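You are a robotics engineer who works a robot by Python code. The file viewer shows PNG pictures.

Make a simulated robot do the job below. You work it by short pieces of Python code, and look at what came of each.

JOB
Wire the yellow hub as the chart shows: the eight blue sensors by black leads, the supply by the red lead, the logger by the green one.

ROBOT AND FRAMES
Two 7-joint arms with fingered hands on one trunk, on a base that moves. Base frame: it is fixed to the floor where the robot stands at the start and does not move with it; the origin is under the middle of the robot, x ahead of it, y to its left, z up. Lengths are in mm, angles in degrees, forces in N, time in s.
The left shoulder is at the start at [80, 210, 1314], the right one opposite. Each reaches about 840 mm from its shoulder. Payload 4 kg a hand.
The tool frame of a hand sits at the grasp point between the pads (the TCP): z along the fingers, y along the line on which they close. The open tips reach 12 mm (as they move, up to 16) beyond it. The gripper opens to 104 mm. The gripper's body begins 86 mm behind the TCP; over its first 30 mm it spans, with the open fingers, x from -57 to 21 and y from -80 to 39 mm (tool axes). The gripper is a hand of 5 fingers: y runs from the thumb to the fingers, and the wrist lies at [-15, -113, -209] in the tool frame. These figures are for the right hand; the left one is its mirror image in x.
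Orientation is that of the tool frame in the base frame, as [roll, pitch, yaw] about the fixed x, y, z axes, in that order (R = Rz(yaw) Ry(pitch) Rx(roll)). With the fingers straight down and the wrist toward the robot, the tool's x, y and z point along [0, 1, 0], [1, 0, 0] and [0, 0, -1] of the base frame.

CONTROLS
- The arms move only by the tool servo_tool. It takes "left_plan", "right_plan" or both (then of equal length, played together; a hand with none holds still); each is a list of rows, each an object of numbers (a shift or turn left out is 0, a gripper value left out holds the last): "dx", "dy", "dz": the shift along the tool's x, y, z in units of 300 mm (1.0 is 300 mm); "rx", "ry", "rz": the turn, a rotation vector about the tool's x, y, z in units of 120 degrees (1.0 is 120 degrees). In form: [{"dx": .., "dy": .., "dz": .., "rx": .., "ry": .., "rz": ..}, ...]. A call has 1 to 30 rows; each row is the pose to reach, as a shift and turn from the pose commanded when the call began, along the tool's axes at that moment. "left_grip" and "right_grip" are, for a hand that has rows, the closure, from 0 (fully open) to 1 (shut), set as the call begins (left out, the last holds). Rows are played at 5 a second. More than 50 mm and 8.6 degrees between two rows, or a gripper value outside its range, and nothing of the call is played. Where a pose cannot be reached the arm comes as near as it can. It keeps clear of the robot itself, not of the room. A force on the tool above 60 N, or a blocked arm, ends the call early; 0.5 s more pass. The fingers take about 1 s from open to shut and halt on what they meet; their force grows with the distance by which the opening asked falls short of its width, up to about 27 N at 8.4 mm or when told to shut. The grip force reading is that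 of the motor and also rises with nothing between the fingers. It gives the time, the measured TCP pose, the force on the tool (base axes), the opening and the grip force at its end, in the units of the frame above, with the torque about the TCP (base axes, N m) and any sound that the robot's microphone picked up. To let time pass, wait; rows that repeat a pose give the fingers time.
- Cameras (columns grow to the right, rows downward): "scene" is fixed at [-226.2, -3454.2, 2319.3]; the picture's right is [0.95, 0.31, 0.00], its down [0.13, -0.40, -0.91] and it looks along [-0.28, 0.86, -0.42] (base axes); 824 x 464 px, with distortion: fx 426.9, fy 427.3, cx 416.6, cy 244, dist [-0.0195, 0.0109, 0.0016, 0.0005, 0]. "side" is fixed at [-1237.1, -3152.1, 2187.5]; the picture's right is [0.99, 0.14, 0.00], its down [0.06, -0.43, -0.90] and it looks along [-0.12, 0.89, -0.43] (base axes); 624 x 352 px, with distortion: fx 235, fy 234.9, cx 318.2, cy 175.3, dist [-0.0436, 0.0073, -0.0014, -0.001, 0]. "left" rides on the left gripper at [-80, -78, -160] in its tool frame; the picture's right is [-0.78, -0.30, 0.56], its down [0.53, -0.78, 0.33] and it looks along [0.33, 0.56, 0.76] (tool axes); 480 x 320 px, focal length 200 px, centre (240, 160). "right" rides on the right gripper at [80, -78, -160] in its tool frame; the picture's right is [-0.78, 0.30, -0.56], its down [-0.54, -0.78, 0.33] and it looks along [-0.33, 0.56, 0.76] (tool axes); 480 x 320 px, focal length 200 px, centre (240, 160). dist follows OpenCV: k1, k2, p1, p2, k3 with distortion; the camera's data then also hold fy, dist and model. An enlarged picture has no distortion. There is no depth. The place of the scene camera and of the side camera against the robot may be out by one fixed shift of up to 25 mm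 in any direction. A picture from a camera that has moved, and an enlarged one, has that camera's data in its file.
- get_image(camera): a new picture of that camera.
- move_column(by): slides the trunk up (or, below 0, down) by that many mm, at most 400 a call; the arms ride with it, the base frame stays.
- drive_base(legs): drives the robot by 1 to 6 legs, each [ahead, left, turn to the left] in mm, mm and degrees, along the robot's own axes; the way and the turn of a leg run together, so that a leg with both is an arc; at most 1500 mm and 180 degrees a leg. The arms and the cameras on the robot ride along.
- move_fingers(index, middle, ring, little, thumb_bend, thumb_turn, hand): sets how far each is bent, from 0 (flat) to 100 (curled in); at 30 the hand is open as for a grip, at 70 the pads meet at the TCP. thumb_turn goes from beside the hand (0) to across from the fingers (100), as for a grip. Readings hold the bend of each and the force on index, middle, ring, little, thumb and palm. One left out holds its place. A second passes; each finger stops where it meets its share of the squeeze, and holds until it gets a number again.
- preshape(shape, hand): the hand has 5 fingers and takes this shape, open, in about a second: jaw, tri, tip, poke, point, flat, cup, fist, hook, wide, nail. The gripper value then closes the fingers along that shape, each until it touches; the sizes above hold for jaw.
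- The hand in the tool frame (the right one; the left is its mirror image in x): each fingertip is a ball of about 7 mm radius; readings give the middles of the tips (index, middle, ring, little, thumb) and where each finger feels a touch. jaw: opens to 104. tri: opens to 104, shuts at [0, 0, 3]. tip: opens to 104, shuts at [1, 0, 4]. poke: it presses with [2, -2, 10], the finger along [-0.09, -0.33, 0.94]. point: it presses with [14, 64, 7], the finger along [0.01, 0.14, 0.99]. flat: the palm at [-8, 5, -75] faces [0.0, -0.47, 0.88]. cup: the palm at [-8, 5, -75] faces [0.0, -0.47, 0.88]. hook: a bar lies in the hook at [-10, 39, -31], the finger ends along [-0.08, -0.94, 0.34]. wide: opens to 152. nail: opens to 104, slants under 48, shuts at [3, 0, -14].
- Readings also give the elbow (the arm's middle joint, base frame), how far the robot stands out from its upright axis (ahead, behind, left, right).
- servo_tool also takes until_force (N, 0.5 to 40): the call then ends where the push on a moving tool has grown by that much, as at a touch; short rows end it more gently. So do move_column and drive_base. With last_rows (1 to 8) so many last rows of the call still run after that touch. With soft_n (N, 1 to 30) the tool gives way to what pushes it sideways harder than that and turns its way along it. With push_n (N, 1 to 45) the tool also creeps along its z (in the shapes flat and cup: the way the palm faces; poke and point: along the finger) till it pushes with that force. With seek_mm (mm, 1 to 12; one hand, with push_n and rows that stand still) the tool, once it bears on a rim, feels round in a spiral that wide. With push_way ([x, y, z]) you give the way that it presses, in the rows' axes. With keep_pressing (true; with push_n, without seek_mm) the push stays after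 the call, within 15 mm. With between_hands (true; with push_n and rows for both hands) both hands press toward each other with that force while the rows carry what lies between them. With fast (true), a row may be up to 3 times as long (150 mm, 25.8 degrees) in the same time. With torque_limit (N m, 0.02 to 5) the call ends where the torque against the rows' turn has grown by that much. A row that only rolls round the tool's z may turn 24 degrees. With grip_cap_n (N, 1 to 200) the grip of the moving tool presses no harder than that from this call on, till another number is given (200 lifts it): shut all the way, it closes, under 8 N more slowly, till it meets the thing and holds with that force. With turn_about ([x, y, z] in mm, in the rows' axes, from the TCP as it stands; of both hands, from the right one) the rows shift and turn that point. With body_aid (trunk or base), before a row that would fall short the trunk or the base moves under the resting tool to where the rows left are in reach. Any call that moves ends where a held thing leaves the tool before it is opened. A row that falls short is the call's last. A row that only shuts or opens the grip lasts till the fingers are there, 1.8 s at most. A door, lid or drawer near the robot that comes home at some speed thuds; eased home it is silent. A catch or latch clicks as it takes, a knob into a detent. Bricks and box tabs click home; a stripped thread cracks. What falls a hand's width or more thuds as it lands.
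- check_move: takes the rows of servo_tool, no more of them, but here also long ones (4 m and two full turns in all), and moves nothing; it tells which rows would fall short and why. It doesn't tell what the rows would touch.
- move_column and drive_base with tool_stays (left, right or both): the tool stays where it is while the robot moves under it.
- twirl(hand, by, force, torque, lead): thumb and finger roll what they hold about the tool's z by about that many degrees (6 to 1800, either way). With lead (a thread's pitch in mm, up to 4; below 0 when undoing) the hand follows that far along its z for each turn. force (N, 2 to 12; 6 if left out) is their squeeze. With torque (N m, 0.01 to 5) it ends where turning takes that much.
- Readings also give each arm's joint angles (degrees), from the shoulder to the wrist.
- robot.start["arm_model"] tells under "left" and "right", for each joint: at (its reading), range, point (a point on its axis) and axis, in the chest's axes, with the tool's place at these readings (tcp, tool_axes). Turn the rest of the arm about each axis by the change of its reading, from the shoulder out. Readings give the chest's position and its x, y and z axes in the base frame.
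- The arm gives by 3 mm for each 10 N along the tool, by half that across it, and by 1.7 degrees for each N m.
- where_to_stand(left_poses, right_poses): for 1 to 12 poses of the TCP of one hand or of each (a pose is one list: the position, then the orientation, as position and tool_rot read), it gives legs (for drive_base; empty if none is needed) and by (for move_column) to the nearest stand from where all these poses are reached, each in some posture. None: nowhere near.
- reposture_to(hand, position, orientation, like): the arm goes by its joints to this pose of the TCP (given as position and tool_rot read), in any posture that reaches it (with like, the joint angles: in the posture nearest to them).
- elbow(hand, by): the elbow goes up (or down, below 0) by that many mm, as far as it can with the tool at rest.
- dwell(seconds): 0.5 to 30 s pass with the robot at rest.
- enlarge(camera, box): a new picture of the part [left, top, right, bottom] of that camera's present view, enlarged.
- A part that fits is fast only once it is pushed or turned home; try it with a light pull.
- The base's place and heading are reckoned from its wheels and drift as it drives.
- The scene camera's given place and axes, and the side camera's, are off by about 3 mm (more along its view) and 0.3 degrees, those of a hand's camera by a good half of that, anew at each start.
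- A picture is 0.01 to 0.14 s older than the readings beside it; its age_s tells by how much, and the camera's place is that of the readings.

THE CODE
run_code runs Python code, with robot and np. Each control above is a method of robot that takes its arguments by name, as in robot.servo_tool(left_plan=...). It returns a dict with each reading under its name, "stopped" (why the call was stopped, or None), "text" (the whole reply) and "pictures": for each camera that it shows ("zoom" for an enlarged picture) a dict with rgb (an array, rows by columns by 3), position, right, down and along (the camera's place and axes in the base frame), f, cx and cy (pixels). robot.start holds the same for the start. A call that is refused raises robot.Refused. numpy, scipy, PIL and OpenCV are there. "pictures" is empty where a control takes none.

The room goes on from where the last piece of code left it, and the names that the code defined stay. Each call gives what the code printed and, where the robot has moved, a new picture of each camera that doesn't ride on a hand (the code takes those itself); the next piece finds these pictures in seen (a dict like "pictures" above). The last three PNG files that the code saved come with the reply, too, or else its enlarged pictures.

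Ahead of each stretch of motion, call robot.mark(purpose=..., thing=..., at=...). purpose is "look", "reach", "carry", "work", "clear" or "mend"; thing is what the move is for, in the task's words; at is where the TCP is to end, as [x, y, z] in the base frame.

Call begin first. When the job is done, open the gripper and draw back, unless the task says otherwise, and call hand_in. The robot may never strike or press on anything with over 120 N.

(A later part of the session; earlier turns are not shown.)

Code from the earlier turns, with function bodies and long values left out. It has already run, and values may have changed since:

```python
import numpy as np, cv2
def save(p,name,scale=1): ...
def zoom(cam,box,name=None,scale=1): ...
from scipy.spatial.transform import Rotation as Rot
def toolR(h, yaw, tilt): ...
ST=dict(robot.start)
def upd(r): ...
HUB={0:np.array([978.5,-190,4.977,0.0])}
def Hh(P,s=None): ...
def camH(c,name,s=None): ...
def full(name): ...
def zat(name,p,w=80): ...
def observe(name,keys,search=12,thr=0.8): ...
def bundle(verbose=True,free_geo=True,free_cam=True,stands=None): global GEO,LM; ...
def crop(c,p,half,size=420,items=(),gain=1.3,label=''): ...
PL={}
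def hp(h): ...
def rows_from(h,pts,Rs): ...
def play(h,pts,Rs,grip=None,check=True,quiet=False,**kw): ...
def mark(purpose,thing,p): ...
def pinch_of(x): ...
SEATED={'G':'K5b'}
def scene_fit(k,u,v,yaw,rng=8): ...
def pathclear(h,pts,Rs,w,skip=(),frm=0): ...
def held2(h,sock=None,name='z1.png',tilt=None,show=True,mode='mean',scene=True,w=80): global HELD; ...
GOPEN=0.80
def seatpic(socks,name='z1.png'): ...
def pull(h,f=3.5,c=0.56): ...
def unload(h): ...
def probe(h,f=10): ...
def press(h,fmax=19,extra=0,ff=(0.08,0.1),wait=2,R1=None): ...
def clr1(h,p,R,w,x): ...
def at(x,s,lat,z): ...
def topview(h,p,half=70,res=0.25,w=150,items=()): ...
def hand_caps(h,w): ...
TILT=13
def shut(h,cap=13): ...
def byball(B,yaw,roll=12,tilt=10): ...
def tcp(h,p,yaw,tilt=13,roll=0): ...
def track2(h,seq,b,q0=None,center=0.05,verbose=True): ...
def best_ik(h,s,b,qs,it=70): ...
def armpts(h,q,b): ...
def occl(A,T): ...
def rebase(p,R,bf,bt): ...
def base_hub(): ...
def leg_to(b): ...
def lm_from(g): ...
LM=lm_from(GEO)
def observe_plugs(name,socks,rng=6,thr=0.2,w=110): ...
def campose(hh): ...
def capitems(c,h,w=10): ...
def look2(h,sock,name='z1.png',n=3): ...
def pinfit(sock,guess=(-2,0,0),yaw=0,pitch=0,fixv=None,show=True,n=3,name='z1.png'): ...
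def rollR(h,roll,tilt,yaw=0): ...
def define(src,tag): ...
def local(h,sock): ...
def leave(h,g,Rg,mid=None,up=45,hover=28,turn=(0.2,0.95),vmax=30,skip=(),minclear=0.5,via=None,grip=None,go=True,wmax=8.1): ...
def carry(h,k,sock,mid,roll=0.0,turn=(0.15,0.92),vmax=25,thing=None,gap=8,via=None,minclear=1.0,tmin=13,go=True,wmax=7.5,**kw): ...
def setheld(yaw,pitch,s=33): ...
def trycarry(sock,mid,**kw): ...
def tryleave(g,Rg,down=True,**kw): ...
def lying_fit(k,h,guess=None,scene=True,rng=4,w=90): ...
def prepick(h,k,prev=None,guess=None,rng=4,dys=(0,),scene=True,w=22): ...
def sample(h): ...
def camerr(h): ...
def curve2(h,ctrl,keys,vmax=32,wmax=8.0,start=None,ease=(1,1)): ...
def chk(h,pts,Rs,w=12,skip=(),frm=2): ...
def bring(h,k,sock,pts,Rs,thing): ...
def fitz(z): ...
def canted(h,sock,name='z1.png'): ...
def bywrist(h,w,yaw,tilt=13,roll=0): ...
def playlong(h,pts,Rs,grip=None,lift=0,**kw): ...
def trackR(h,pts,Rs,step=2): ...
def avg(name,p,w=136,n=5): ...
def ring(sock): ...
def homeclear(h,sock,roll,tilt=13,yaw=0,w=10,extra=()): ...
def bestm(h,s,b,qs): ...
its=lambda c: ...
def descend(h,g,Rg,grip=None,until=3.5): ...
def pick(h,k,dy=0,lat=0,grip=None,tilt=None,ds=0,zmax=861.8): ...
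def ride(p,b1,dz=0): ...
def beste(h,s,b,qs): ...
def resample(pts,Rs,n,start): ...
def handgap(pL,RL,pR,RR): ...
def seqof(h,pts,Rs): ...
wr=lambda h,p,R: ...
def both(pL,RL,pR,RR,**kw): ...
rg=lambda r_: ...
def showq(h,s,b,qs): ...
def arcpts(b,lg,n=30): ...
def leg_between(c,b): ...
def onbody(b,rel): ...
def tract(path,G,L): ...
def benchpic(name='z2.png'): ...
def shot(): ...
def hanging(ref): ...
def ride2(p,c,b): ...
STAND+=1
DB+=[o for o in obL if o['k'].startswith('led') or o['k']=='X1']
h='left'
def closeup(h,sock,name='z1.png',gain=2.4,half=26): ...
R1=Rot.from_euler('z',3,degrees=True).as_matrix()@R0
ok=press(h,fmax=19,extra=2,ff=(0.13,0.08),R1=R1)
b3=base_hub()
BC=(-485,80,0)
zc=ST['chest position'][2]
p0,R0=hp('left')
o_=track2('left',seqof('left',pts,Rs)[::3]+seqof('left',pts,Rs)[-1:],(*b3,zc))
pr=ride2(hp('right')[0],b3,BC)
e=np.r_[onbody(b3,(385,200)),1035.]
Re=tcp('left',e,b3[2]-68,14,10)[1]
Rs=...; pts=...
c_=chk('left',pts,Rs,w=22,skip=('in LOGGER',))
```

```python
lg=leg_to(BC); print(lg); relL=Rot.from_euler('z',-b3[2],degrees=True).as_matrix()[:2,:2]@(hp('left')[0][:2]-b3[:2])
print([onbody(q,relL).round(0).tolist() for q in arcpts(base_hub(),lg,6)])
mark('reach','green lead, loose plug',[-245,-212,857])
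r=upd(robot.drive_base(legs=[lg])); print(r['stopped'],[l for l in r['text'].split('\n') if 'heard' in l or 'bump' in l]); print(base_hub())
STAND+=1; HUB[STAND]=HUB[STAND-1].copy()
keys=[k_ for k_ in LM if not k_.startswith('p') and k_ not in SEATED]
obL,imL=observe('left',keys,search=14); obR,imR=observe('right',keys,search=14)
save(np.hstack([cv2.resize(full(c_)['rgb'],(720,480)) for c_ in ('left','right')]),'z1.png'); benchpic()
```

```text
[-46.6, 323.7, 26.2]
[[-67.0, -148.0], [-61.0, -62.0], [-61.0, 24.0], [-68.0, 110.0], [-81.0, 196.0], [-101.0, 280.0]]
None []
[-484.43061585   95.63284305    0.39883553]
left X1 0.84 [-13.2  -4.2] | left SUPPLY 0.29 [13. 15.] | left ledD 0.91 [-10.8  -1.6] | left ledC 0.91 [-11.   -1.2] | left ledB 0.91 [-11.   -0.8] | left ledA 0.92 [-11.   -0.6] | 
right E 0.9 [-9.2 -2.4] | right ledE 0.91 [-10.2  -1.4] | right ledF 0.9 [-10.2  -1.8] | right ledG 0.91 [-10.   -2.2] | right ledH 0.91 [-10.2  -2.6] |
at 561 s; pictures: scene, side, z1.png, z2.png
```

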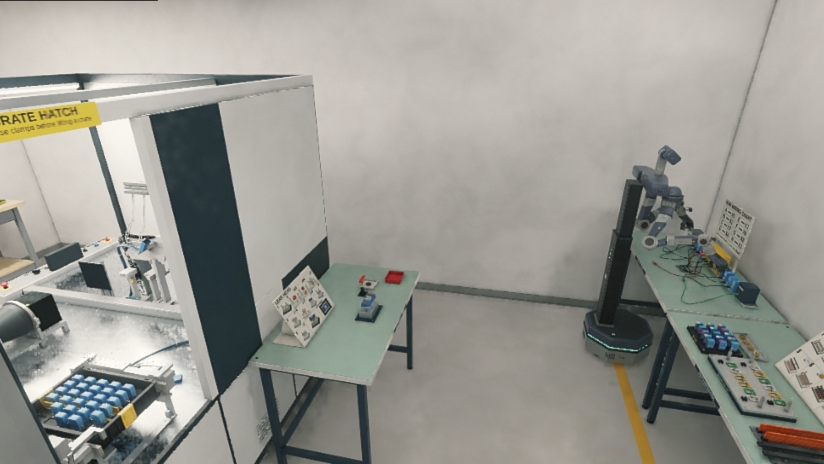

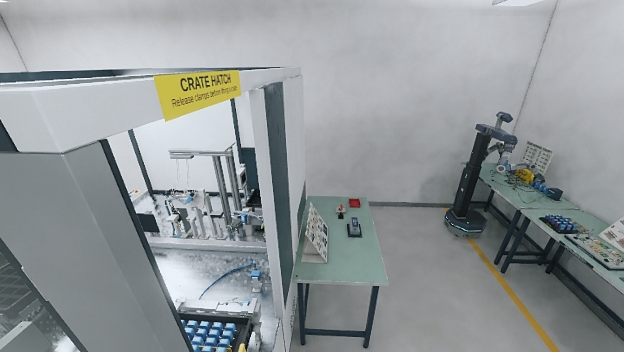

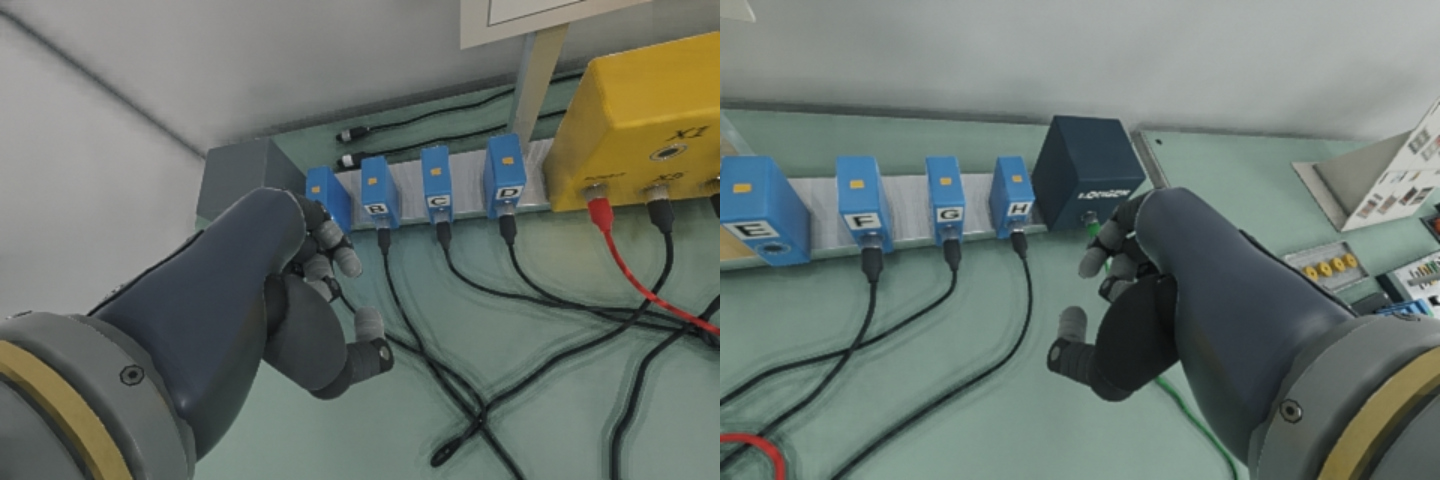

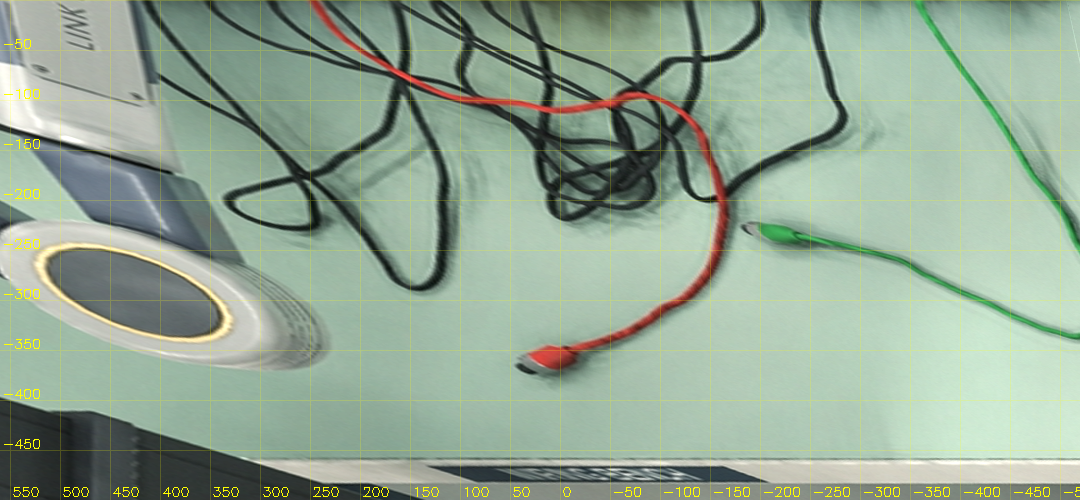

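```python
DB+=obL+obR; bundle(free_geo=False); print(base_hub())
_=observe('left',['X1','ledD','ledC','ledB','ledA'],search=6); _=observe('right',['E','ledE','ledF','ledG','ledH'],search=6)
sample('left'); sample('right')
scene_fit('Gb',-232,-217,82,rng=10)
h='right'; x=PL['Gb']; g=pinch_of(x); Rg=toolR(h,x[3],TILT)
pts,Rs=curve2(h,[[-190,-280,990],g+[0,-6,90],g+[0,0,29]],[(0.85,Rg)],vmax=30)
c_=chk(h,pts,Rs,w=22,skip=('Gb',)); print(c_); trackR(h,pts,Rs)
if c_[2].startswith('every') and np.linalg.norm(x[:2]-[-232,-217])<15:
    mark('reach','green lead, loose plug',g)
    r=play(h,pts,Rs,grip=GOPEN)
    prepick(h,'Gb',rng=6)
    save(topview(h,g,half=70,res=0.25,w=170,items=[(np.array([at(PL['Gb'],31,l,856) for l in (-48,48)]),(255,255,0))]),'z2.png')
```

```text
n 189 rms 0.18 max 2.08 ledE GEO [ 42.92 904.55 967.46 103.8  919.48 949.41 173.66  61.89 449.48  23.09 949.91  -0.05] sd z 0.0
left [-0.    0.    0.01 -0.15 -1.29 -0.11] [0.04 0.03 0.03 0.28 0.29 0.19]
right [ 0.12  0.09 -0.03  0.02 -0.95  0.44] [0.04 0.03 0.03 0.34 0.33 0.21]
HUB [ 982.29 -179.83    5.85    0.  ] [0.4  0.4  0.06] last pic noise [(('left', 560.6), [-0.01, 0.01, 0.03, 0.25, 0.44, -0.01]), (('right', 560.6), [0.01, -0.01, 0.03, -0.32, -0.3, 0.06])]
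[-485.5134884    87.35854871    0.15171714]
left X1 0.84 [-1.2 -1.6] | left ledD 0.91 [-0.2 -0.8] | left ledC 0.91 [-0.2 -0.8] | left ledB 0.91 [-0.4 -0.6] | left ledA 0.92 [-0.4 -0.6] | 
right E 0.9 [-0.2  1.4] | right ledE 0.91 [0.4 0.8] | right ledF 0.9 [0.4 0.6] | right ledG 0.91 [0.4 0.4] | right ledH 0.91 [0.2 0.2] | 
Gb [-237.4 -224.7  857.4   85.5    2.7] 0.24
(11, [(88.6, 'in F', 'index base', 10), (92.8, 'in G', 'index mid', 4)], 'every row is in reach')
[(0, 30), (0, 27), (0, 23), (0, 20), (0, 20), (0, 21), (0, 22)] [-13. -44.  39. 104.  62. -44. -38.]
right t=563.3 pinch [-239.6 -231.5  886.7] yaw/tilt/roll [85.7 13.2  0.2] F [ 0.6 -0.5 -0.7] T [ 0.01 -0.01  0.01] w 21.3 gf 0.0
   tips [2.1, 17.9, -13.3] [2.4, -18.3, -15.5] ff [0.1, 0.1, 0.0, 0.1, 0.0, 0.0] q [-25 -50  38 105  64 -33 -30] elbow [-625. -214. 1185.]
   >> right joints allow a turn about the tool's z of: [50.0, -200.0]
Gb first fit [-236.8 -226.   858.    84.1    3.5] 0.24 | hand camera [-236.6 -226.5  857.4   83.4    1.3] good 0.93
footprint 0 [(90.2, 'in F', 'index base'), (103.7, 'in G', 'index base'), (136.9, 'in H', 'knuckles')]
pinch target [-237.3 -232.4  857.4]
at 563 s; pictures: scene, side, z1.png, z2.png
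```

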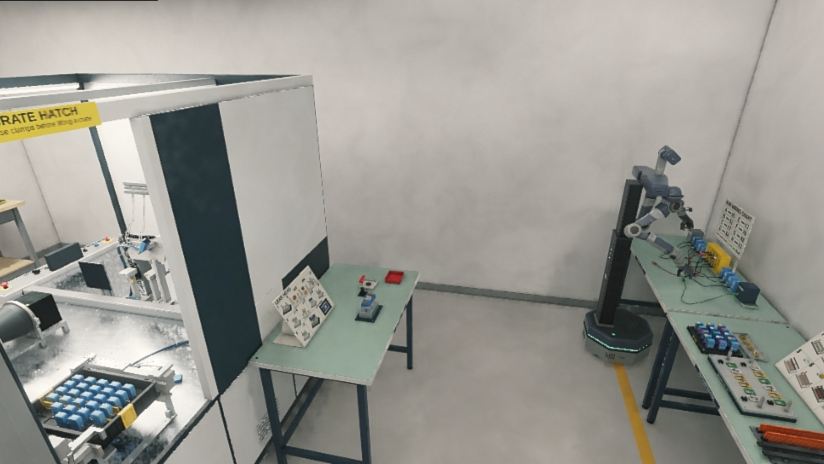

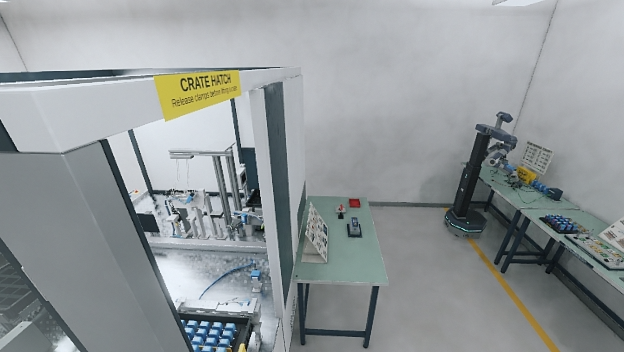

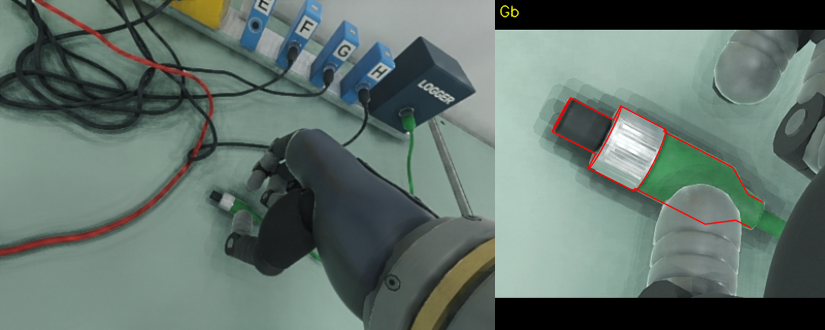

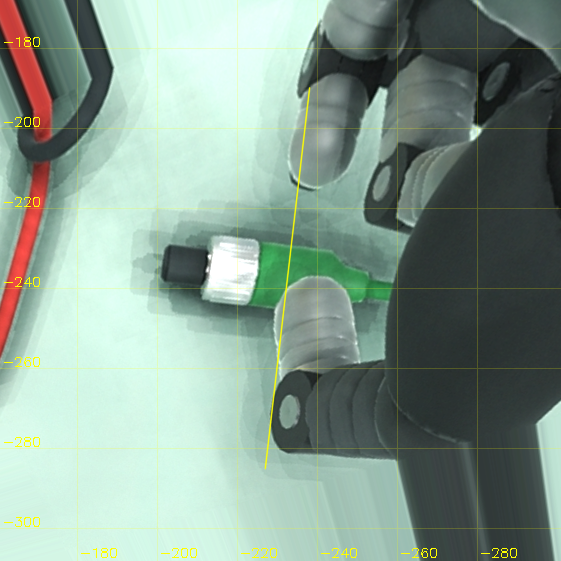

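```python
c=camH(zat(h,[-185,-170,865],110),h); save(crop(c,np.array([-175,-160,865.]),70,600),'z2.png')
CUR=k='Gb'
ok=pick(h,k,dy=0); print(ok)
```

```text
right t=565.9 pinch [-236.1 -231.9  858.1] yaw/tilt/roll [83.4 12.6 -0.1] F [ 0.9 -0.8  2.9] T [ 0.01 -0.    0.06] w 20.6 gf 0.0
   tips [2.3, 18.2, -13.4] [2.4, -18.3, -15.5] ff [1.3, 0.0, 0.1, 0.0, 1.1, 0.0] q [-24 -47  35 100  62 -30 -30] elbow [-616. -208. 1176.]
   >> right_touch: [[0.2, 15.3, -6.8], -, -, -, [-2.3, -21.2, -7.4]] | right joints allow a turn about the tool's z of: [40.0, -200.0] | stopped in row 10 (right hand): the force on the tool changed by as much as was asked; the commanded pose now lies on the row's line, as far along as the tool got
right t=566.8 pinch [-236.3 -232.8  858.2] yaw/tilt/roll [83.4 12.5 -0.4] F [-0.1 -0.1  0.5] T [0.   0.01 0.01] w 11.8 gf 9.5
   tips [2.7, 11.0, -14.3] [3.2, -13.8, -15.6] ff [6.9, 0.0, 0.0, 0.0, 7.1, 0.0] q [-24 -47  35  99  62 -30 -30] elbow [-618. -209. 1172.]
   >> left_mean force: [0.21, 0.11, 0.07] | right_mean force: [-0.25, -0.27, 2.61] | right_touch: [[3.7, 6.1, -15.2], -, -, -, [2.9, -9.2, -15.1]] | right joints allow a turn about the tool's z of: [40.0, -200.0]
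held: tip [-234.4 -202.1  857.6] yaw,pitch [83.2  0.3] good 0.81 grip pt [-1.7  0.8] s 30.5 in-hand yaw,pitch [ 0.2 12.2]  
True
at 567 s; pictures: scene, side, z2.png, z1.png
```

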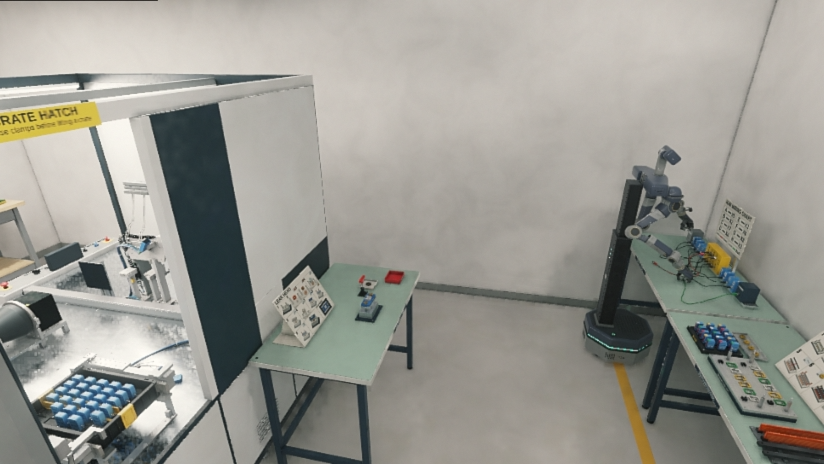

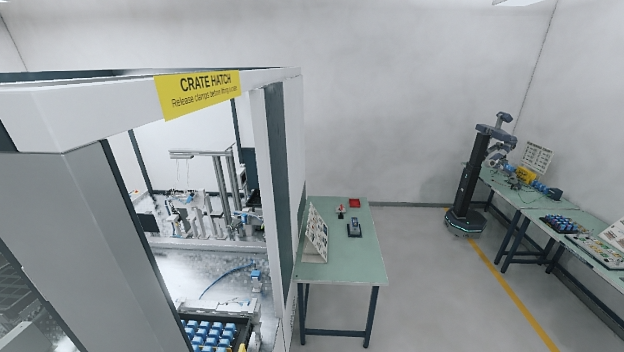

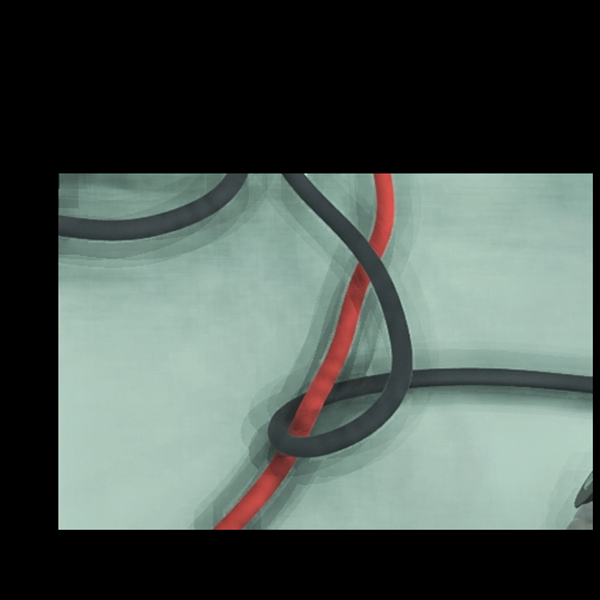

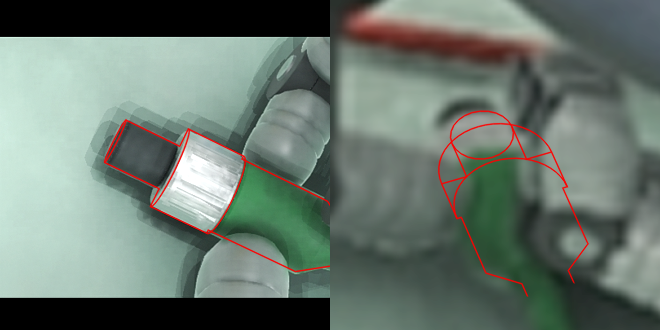

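```python
HELD_G=dict(HELD)
scene_fit('R1',-363,2,114,rng=8)
h='left'; x=PL['R1']; g=pinch_of(x); yw=x[3]-360; p0,R0=hp(h); b4=base_hub(); zc=ST['chest position'][2]
print(p0.round(0),seqof(h,[p0],[R0])[0][3:])
pts,Rs=curve2(h,[[-170,240,1030],[-300,110,990],g+[0,0,90],g+[0,0,29]],[(0.3,toolR(h,-125,13)),(0.6,toolR(h,-190,13)),(0.92,toolR(h,yw+6,TILT))],vmax=30,wmax=8.3)
print(len(pts),pathclear(h,pts,Rs,22,skip=('R1',)),[round(handgap(a,b_,*hp('right'))) for a,b_ in zip(pts,Rs)][::3])
sq=np.array(seqof(h,pts,Rs)); 
track2(h,[tuple(s) for s in sq[::3]]+[tuple(sq[-1])],(*b4,zc))
print(robot.check_move(left_plan=rows_from(h,pts[:30],Rs[:30]))['text'].split('\n')[0])
```

```text
R1 [-363.2    1.7  857.4  114.     1.2] 0.48
[-101.  285. 1035.] (np.float64(-67.83724521085011), np.float64(13.920000147197129), np.float64(10.100959716834415))
26 [(99.0, 'B', 'index mid', 0), (108.4, 'C', 'index mid', 0), (109.9, 'A', 'index mid', 0)] [441, 404, 384, 325, 266, 217, 180, 122, 108]
   [-106.  282. 1035.  -70.   14.    9.] err 0.0 margin 21 wrist 238 [ 71. -13. -60. 126.  -3. -90.  10.] elbow [-444.  230. 1075.]
   [-144.  252. 1029.  -91.   13.    4.] err 0.0 margin 16 wrist 216 [ 60. -25. -42. 130.   7. -85. -19.] elbow [-484.  184. 1099.]
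   [-183.  217. 1019. -114.   13.    0.] err 0.0 margin 16 wrist 215 [ 50. -28. -30. 130.  21. -89. -43.] elbow [-510.  184. 1109.]
   [-217.  182. 1009. -138.   13.   -0.] err 0.0 margin 17 wrist 231 [ 41. -25. -28. 127.  27. -97. -55.] elbow [-517.  212. 1101.]
   [-247.  149.  998. -162.   13.   -0.] err 0.0 margin 11 wrist 256 [  30.  -19.  -30.  122.   30. -104.  -62.] elbow [-508.  249. 1088.]
   [-278.  114.  984.  174.   13.   -0.] err 0.0 margin 8 wrist 289 [  19.  -13.  -35.  115.   33. -107.  -67.] elbow [-484.  283. 1076.]
   [-308.   75.  966.  150.   13.   -0.] err 0.0 margin 7 wrist 334 [   8.   -3.  -44.  105.   38. -107.  -70.] elbow [-434.  308. 1066.]
   [-338.   32.  941.  126.   13.   -0.] err 0.0 margin 13 wrist 395 [  -5.   12.  -57.   90.   50. -101.  -72.] elbow [-347.  312. 1070.]
   [-361.   -3.  891.  120.   13.   -0.] err 0.0 margin 26 wrist 449 [-16.  20. -61.  76.  56. -88. -74.] elbow [-310.  291. 1079.]
   [-361.   -4.  886.  120.   13.   -0.] err 0.0 margin 27 wrist 452 [-16.  20. -62.  75.  56. -88. -74.] elbow [-309.  291. 1080.]
every row is in reach
at 567 s; pictures: scene, side, 2215_zoom.png
```

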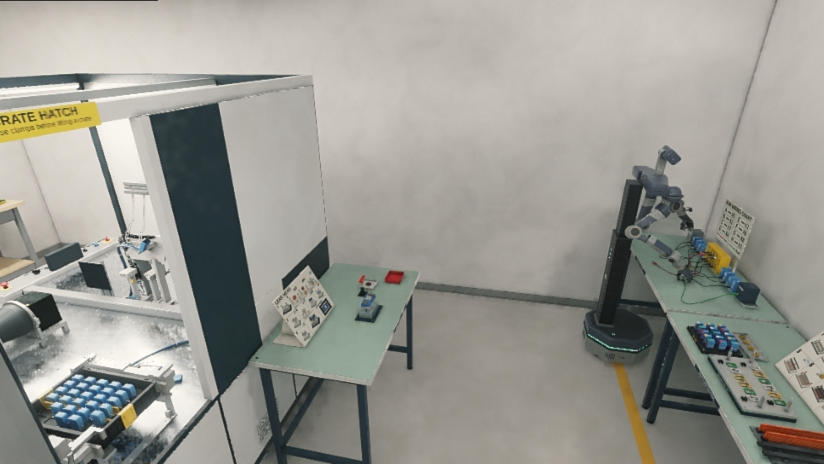

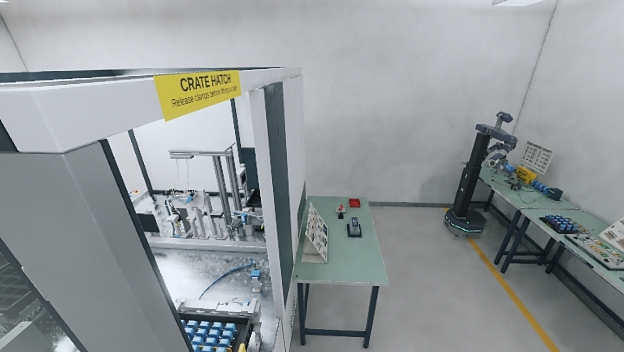

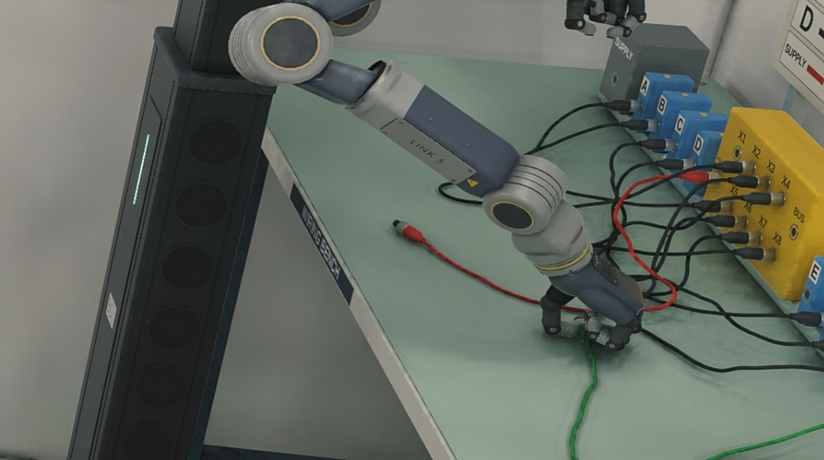

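```python
mark('reach','red lead, loose plug',g)
r=play(h,pts,Rs,grip=GOPEN)
prepick(h,'R1',rng=5,dys=(6,))
```

```text
left t=573.0 pinch [-360.8   -6.   887.2] yaw/tilt/roll [120.1  12.9  -0.2] F [-0.2 -0.4 -0.8] T [ 0.02 -0.    0.01] w 21.7 gf 0.1
   tips [-3.3, 17.8, -14.0] [-3.1, -18.2, -14.0] ff [0.1, 0.0, 0.0, 0.1, 0.0, 0.1] q [-10  23 -71  76  60 -85 -72] elbow [-297.  294. 1084.]
   >> right_touch: [[3.1, 7.6, -12.4], -, -, -, [3.0, -7.6, -14.6]] | left joints allow a turn about the tool's z of: [120.0, -90.0]
R1 first fit [-363.5   -0.8  858.   116.9    2.9] 0.21 | hand camera [-363.8   -1.5  857.4  116.6    2.3] good 0.24
footprint 6 [(119.6, 'in X3', 'wrist'), (121.3, 'in X2', 'wrist'), (128.7, 'in X4', 'wrist')]
pinch target [-360.8   -6.2  858. ]
at 573 s; pictures: scene, side, z1.png
```

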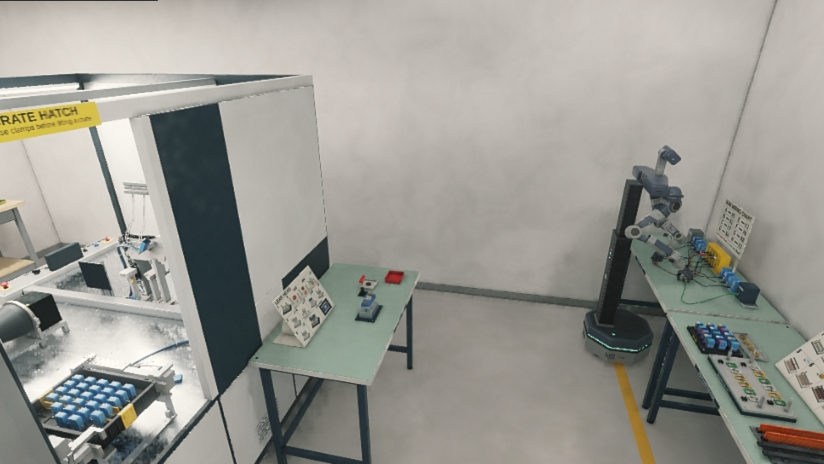

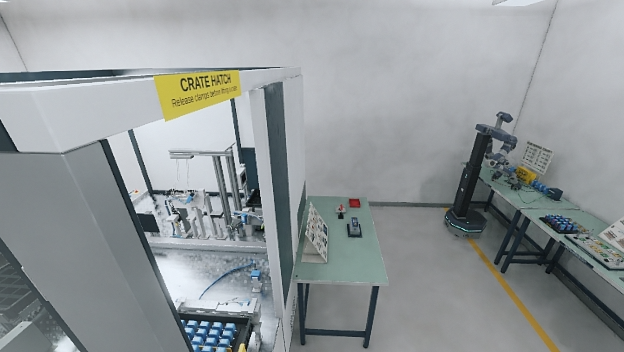

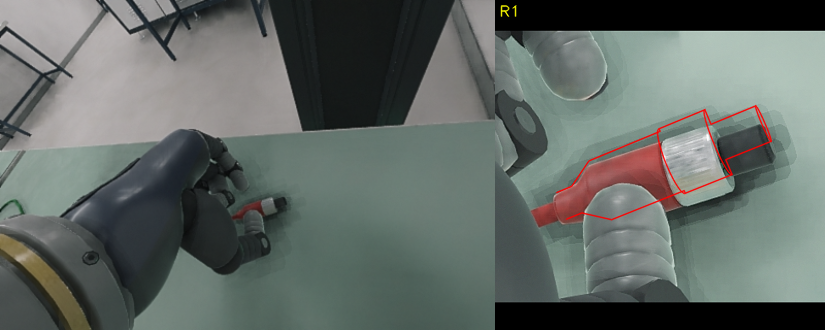

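```python
im=lying_fit('R1',h,guess=(-360.5,1,113),rng=4,scene=False); save(im,'z2.png')
CUR=k='R1'; x=PL[k]
if np.linalg.norm(x[:2]-[-360.5,1])<3:
    ok=pick(h,k,dy=6); print(ok)
```

```text
R1 first fit [-361.1   -0.2  857.4  112.4    0.8] 0.37 | hand camera [-361.    -0.4  857.4  112.5    0.5] good 0.85
left t=575.5 pinch [-361.2   -6.8  858.5] yaw/tilt/roll [118.7  13.4   0.3] F [-0.3  0.6  0.5] T [-0.01  0.    0.02] w 21.7 gf 0.1
   tips [-3.3, 17.8, -14.0] [-3.1, -18.2, -14.0] ff [0.1, 0.0, 0.0, 0.0, 1.2, 0.0] q [-14  23 -70  69  62 -82 -77] elbow [-293.  285. 1086.]
   >> left_touch: [-, -, -, -, [2.6, -20.5, -7.5]] | right_touch: [[3.6, 8.1, -14.3], -, -, -, [1.8, -7.4, -13.5]] | left joints allow a turn about the tool's z of: [110.0, -90.0] | stopped in row 10 (left hand): the force on the tool changed by as much as was asked; the commanded pose now lies on the row's line, as far along as the tool got
left t=577.6 pinch [-361.7   -7.3  857.8] yaw/tilt/roll [118.7  13.4   0.4] F [0.1 0.2 3.2] T [-0.03 -0.05  0.03] w 10.7 gf 12.5
   tips [-3.9, 11.1, -13.4] [-3.1, -13.5, -15.3] ff [11.5, 0.0, 0.0, 0.1, 12.3, 0.1] q [-14  23 -70  69  62 -82 -77] elbow [-293.  285. 1086.]
   >> left_mean force: [0.34, 0.32, 3.36] | left_touch: [[-2.7, 8.6, -14.7], -, -, -, [-3.4, -9.0, -14.7]] | right_mean force: [0.16, -0.06, 1.76] | right_touch: [[3.1, 8.1, -13.3], -, -, -, [2.2, -7.7, -13.9]] | left joints allow a turn about the tool's z of: [110.0, -90.0]
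held: tip [-373.6   23.7  857.4] yaw,pitch [112.9  -0.2] good 0.78 grip pt [-1.1  0.3] s 33.0 in-hand yaw,pitch [-5.9 13.5]  
True
at 578 s; pictures: scene, side, z2.png, z1.png
```

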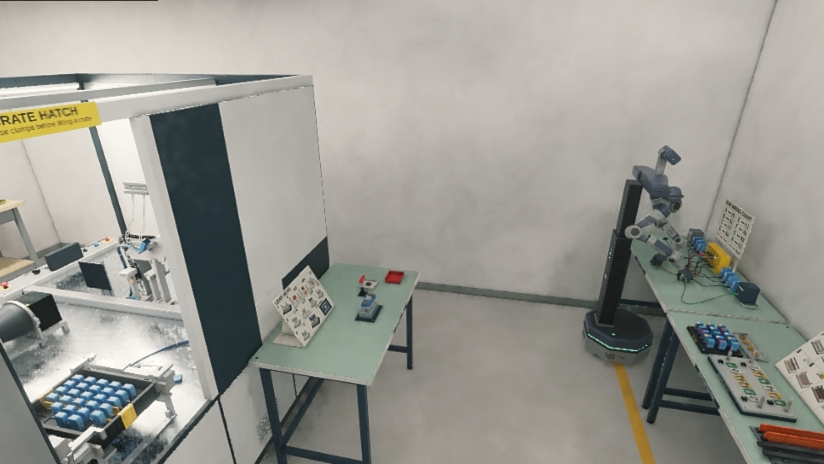

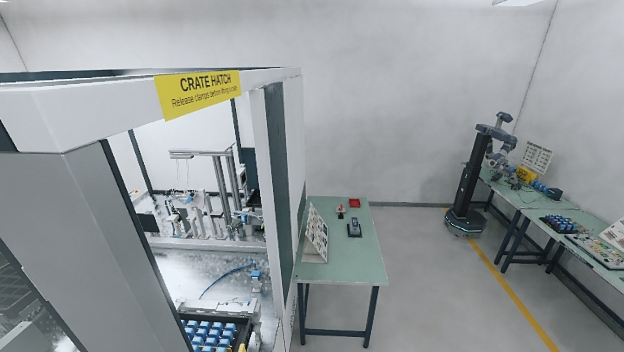

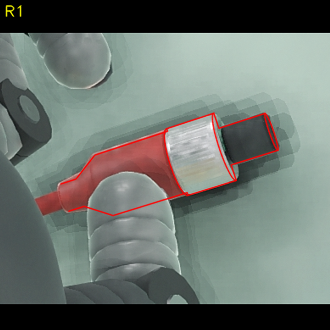

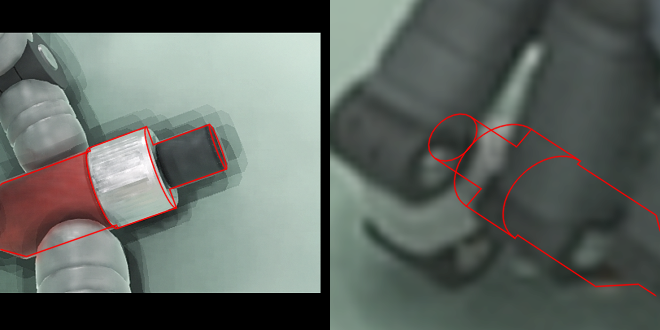

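```python
h='left'; p0,R0=hp(h)
for e,Re in (([-170,15,1230],tcp(h,[0,0,0],-95,35,5)[1]),([-150,0,1200],tcp(h,[0,0,0],-90,30,10)[1]),([-150,0,1230],tcp(h,[0,0,0],-100,25,-10)[1])):
    e=np.array(e,float)
    pts,Rs=curve2(h,[p0+[8,-4,70],[-250,-10,1010],e+[-15,0,-90],e],[(0.08,None),(0.5,tcp(h,e,-170,18,0)[1]),(1,Re)],vmax=30,wmax=8.3)
    print(len(pts),chk(h,pts,Rs,skip=('R1','Gb'))[2],[round(handgap(a,b_,*hp('right'))) for a,b_ in zip(pts,Rs)][::3])
    o_=track2(h,seqof(h,pts,Rs)[::3]+seqof(h,pts,Rs)[-1:],(*b4,zc),verbose=False); print('   ',[(int(a[0]),int(a[1])) for a in o_],o_[-1][2].round(0),o_[-1][3].round(0),int(o_[-1][4]))
save(cv2.resize(full('right')['rgb'],(960,640)),'z2.png')
```

```text
23 every row is in reach [107, 86, 104, 105, 148, 200, 247, 279]
    [(0, 33), (0, 27), (0, 27), (0, 28), (0, 28), (0, 23), (0, 16), (0, 6), (0, 5)] [  -0.   45.  -52.  131.   27. -110.   87.] [-199.  315. 1145.] 210
23 every row is in reach [107, 86, 102, 104, 149, 198, 233, 258]
    [(0, 33), (0, 27), (0, 29), (0, 30), (0, 30), (0, 27), (0, 16), (0, 4), (0, 4)] [  -4.   45.  -52.  123.   24. -111.   88.] [-199.  300. 1144.] 253
22 every row is in reach [107, 85, 101, 103, 149, 208, 253, 275]
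    [(0, 33), (0, 27), (0, 28), (0, 29), (0, 30), (0, 24), (0, 18), (0, 7), (0, 7)] [  -6.   44.  -55.  129.   10. -107.   72.] [-202.  296. 1142.] 222
at 578 s; pictures: scene, side, z2.png
```

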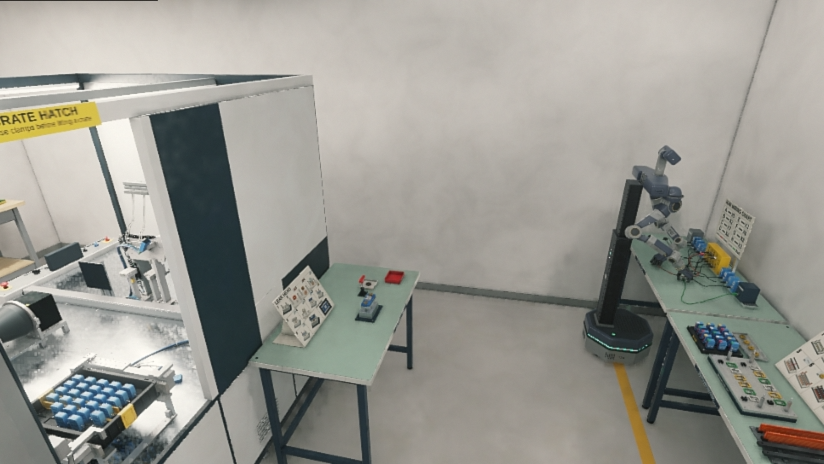

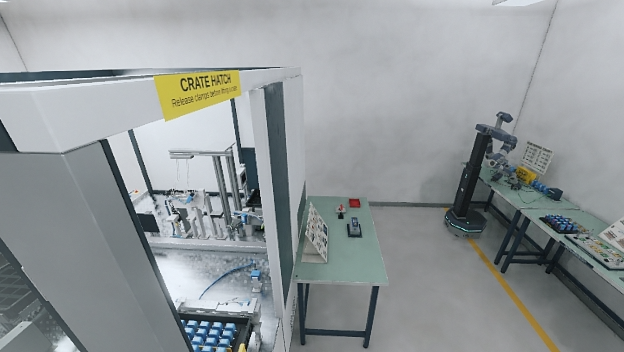

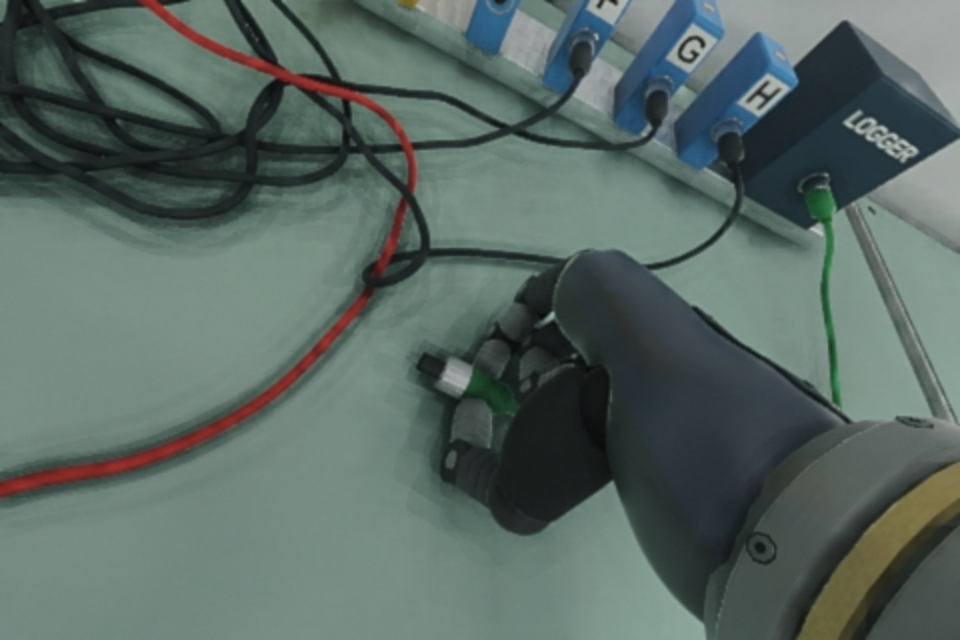

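```python
e=np.array([-150,0,1200.]); Re=tcp(h,e,-95,28,5)[1]
pts,Rs=curve2(h,[p0+[8,-4,70],[-250,-10,1010],e+[-15,0,-90],e],[(0.08,None),(0.5,tcp(h,e,-170,18,0)[1]),(1,Re)],vmax=30,wmax=8.3)
mark('carry','red lead plug to the supply',LM['SUPPLY']+[-22,0,0])
ul=np.r_[0,0,unload(h)[2]]
r=play(h,[p+ul for p in pts],Rs)
save(cv2.resize(full('right')['rgb'],(960,640)),'z2.png')
z=zoom('scene',[640,205,776,295]); save(np.clip(z['rgb'].astype(float)*1.4,0,255).astype(np.uint8),'z1.png')
```

```text
left t=582.5 pinch [-150.4    0.8 1201.5] yaw/tilt/roll [-92.7  27.9  -4.9] F [-0.1 -0.1 -0.7] T [ 0.01 -0.    0.  ] w 10.1 gf 6.0
   tips [-3.4, 12.6, -13.7] [-2.0, -13.8, -14.7] ff [5.8, 0.0, 0.0, 0.0, 5.7, 0.0] q [ -11   38  -42  125   16 -112   71] elbow [-236.  274. 1119.]
   >> left_touch: [[-2.5, 6.6, -13.9], -, -, -, [-3.0, -8.0, -14.5]] | right_touch: [[3.0, 7.9, -13.0], -, -, -, [2.7, -7.7, -14.2]] | left joints allow a turn about the tool's z of: [260.0, -10.0]
at 583 s; pictures: scene, side, z2.png, z1.png
```

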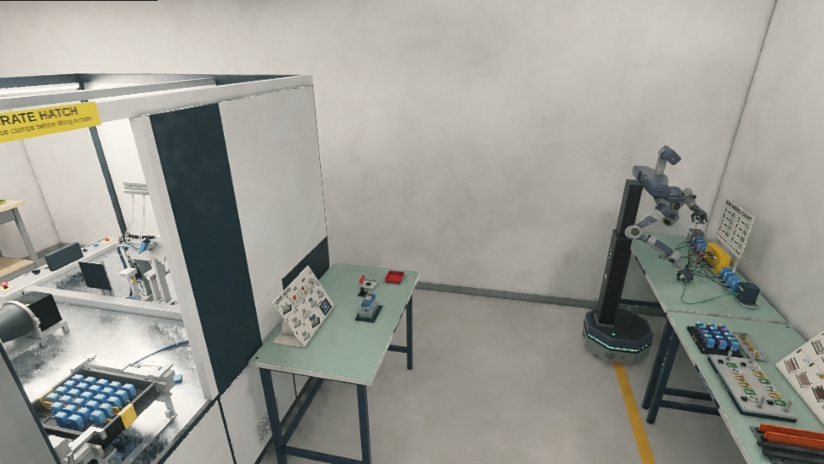

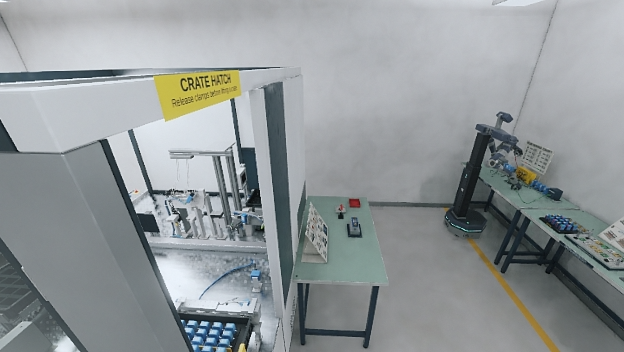

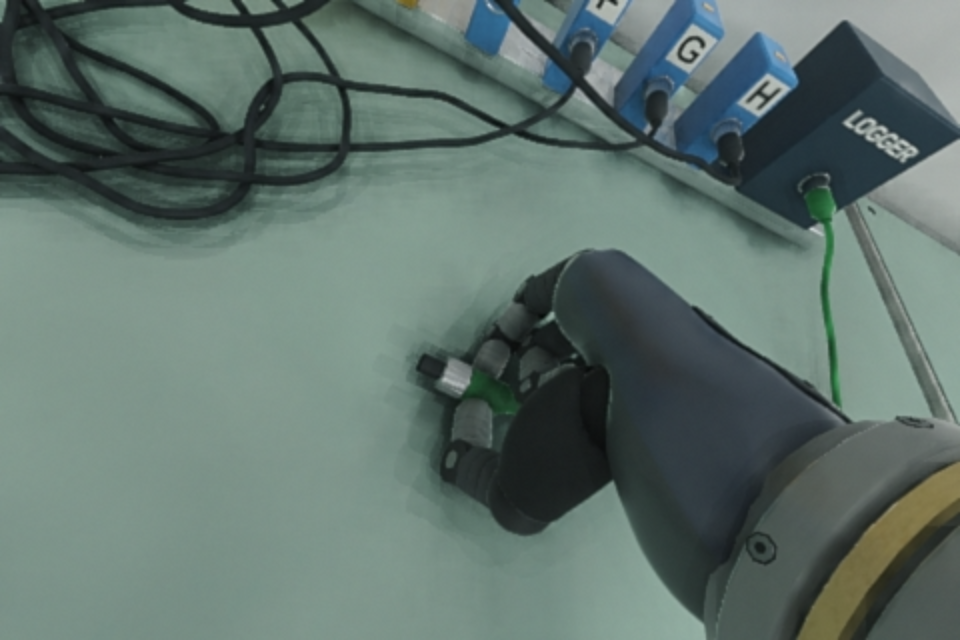

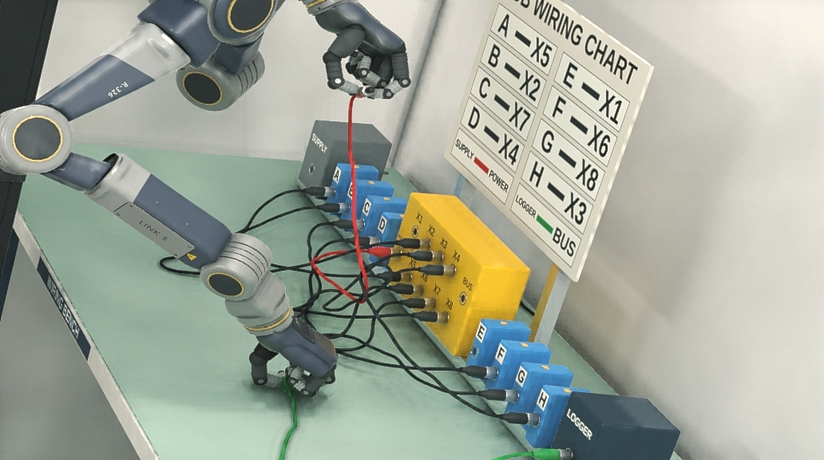

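```python
P=np.array([-150,-120,930.])
zs=[zat('scene',P,136) for i in range(5)]; cS=camH(zs[0],'scene'); cS['rgb']=np.mean([z['rgb'] for z in zs],0).astype(np.uint8)
save(crop(cS,np.array([-140,-90,935.]),110,900,gain=1.6),'z1.png')
save(cv2.resize(full('left')['rgb'],(960,640)),'z2.png')
z=zat('left',P,150)
if z is not None: save(cv2.resize(z['rgb'],(960,640)),'z3.png')
held2('left',scene=False,show=False)
```

```text
held: tip [-152.9  -26.4 1215.5] yaw,pitch [-94.   27.4] good 0.81 grip pt [-0.6  0.2] s 30.6 in-hand yaw,pitch [-1.1  0.6]
at 583 s; pictures: z1.png, z2.png, z3.png
```

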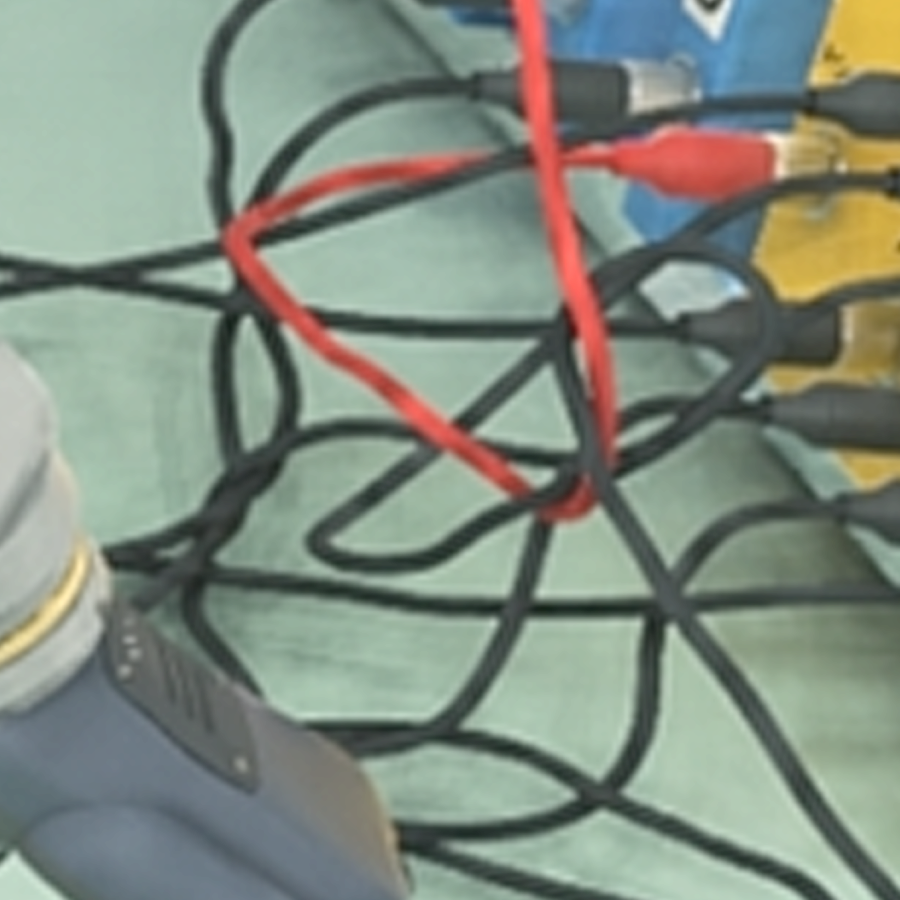

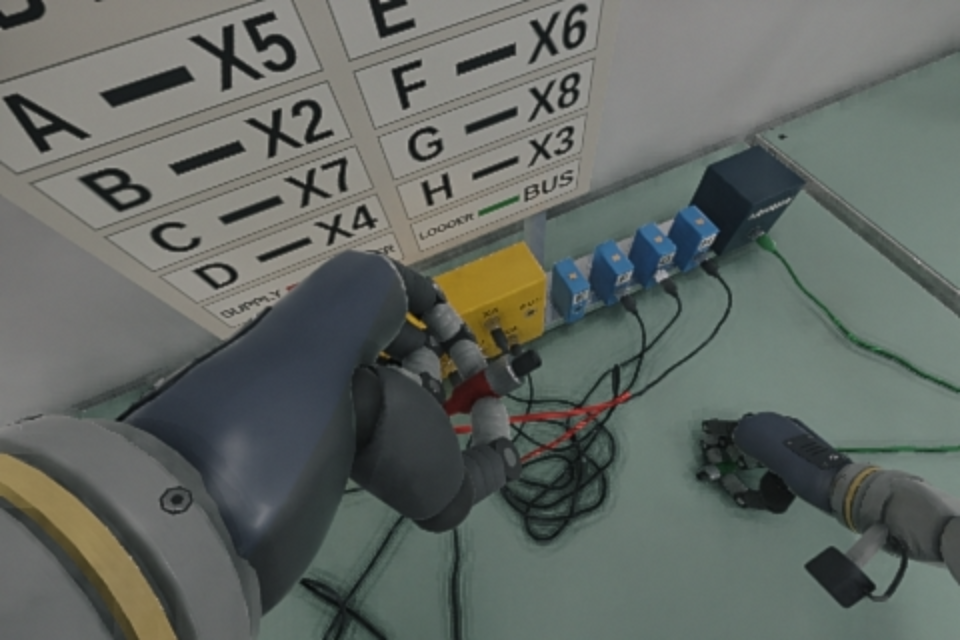

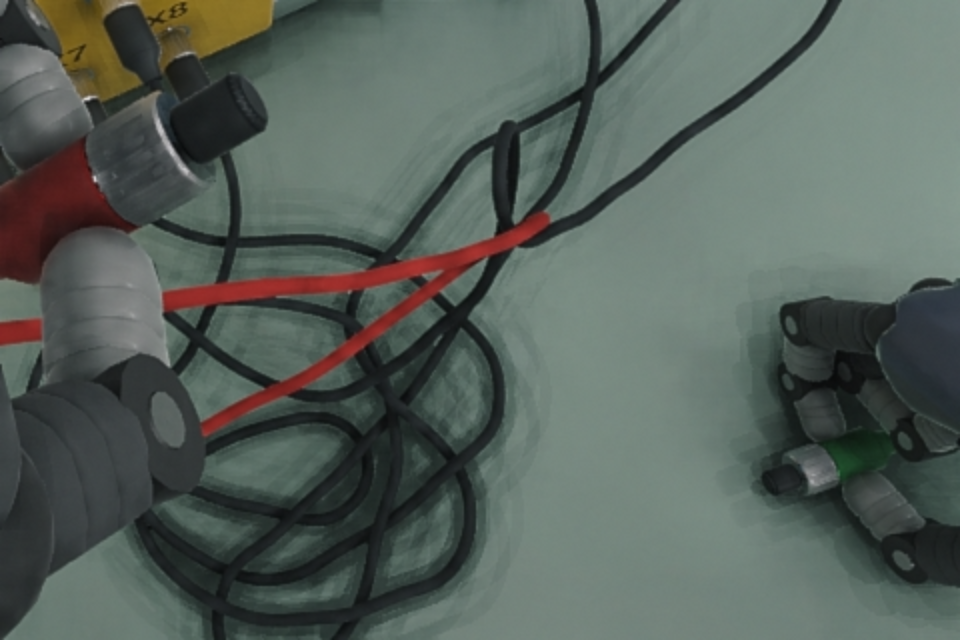

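```python
p0,R0=hp(h)
e=np.array([-140,-165,1385.]); Re=tcp(h,e,-92,52,0)[1]
pts,Rs=curve2(h,[[-145,-90,1270],e],[(1,Re)],vmax=22)
c_=chk(h,pts,Rs,skip=('R1','Gb')); print(c_); trackR(h,pts,Rs)
tail=e-19*(Re@HELD['a']); print('span',np.linalg.norm(tail-[-39,104,919]))
if c_[2].startswith('every'):
    mark('mend','red lead: lift it out of the loop of H\'s cord',e)
    r=play(h,pts,Rs)
    zs=[zat('scene',[-140,-90,1000],136) for i in range(3)]; cS=camH(zs[0],'scene'); cS['rgb']=np.mean([z['rgb'] for z in zs],0).astype(np.uint8)
    save(crop(cS,np.array([-140,-90,1000.]),220,800,gain=1.6),'z1.png')
    save(cv2.resize(full('left')['rgb'],(960,640)),'z2.png')
```

```text
(14, [(151.7, 'chart', 'index base', 8), (239.1, 'hub', 'index mid', 2)], 'every row is in reach')
[(0, 3), (0, 5), (0, 6), (0, 8), (0, 11), (0, 14), (0, 15), (0, 16)] [-32.  71. -38.  99.  18. -99.  99.]
span 528.8866004154515
left t=586.8 pinch [-139.1 -164.8 1383.8] yaw/tilt/roll [-92.2  52.1   0. ] F [ 0.4  0.9 -0.2] T [ 0.01 -0.04 -0.03] w 10.3 gf 5.5
   tips [-3.4, 12.6, -13.7] [-3.2, -14.0, -15.8] ff [5.7, 0.1, 0.1, 0.0, 5.5, 0.1] q [ -36   68  -32  100   14 -101   94] elbow [-180.  146. 1236.]
   >> left_touch: [[-3.6, 6.4, -13.9], -, -, -, [-3.6, -8.2, -14.4]] | right_touch: [[3.3, 7.9, -12.5], -, -, -, [3.1, -7.5, -13.9]] | left joints allow a turn about the tool's z of: [250.0, -80.0]
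at 588 s; pictures: scene, side, z1.png, z2.png
```

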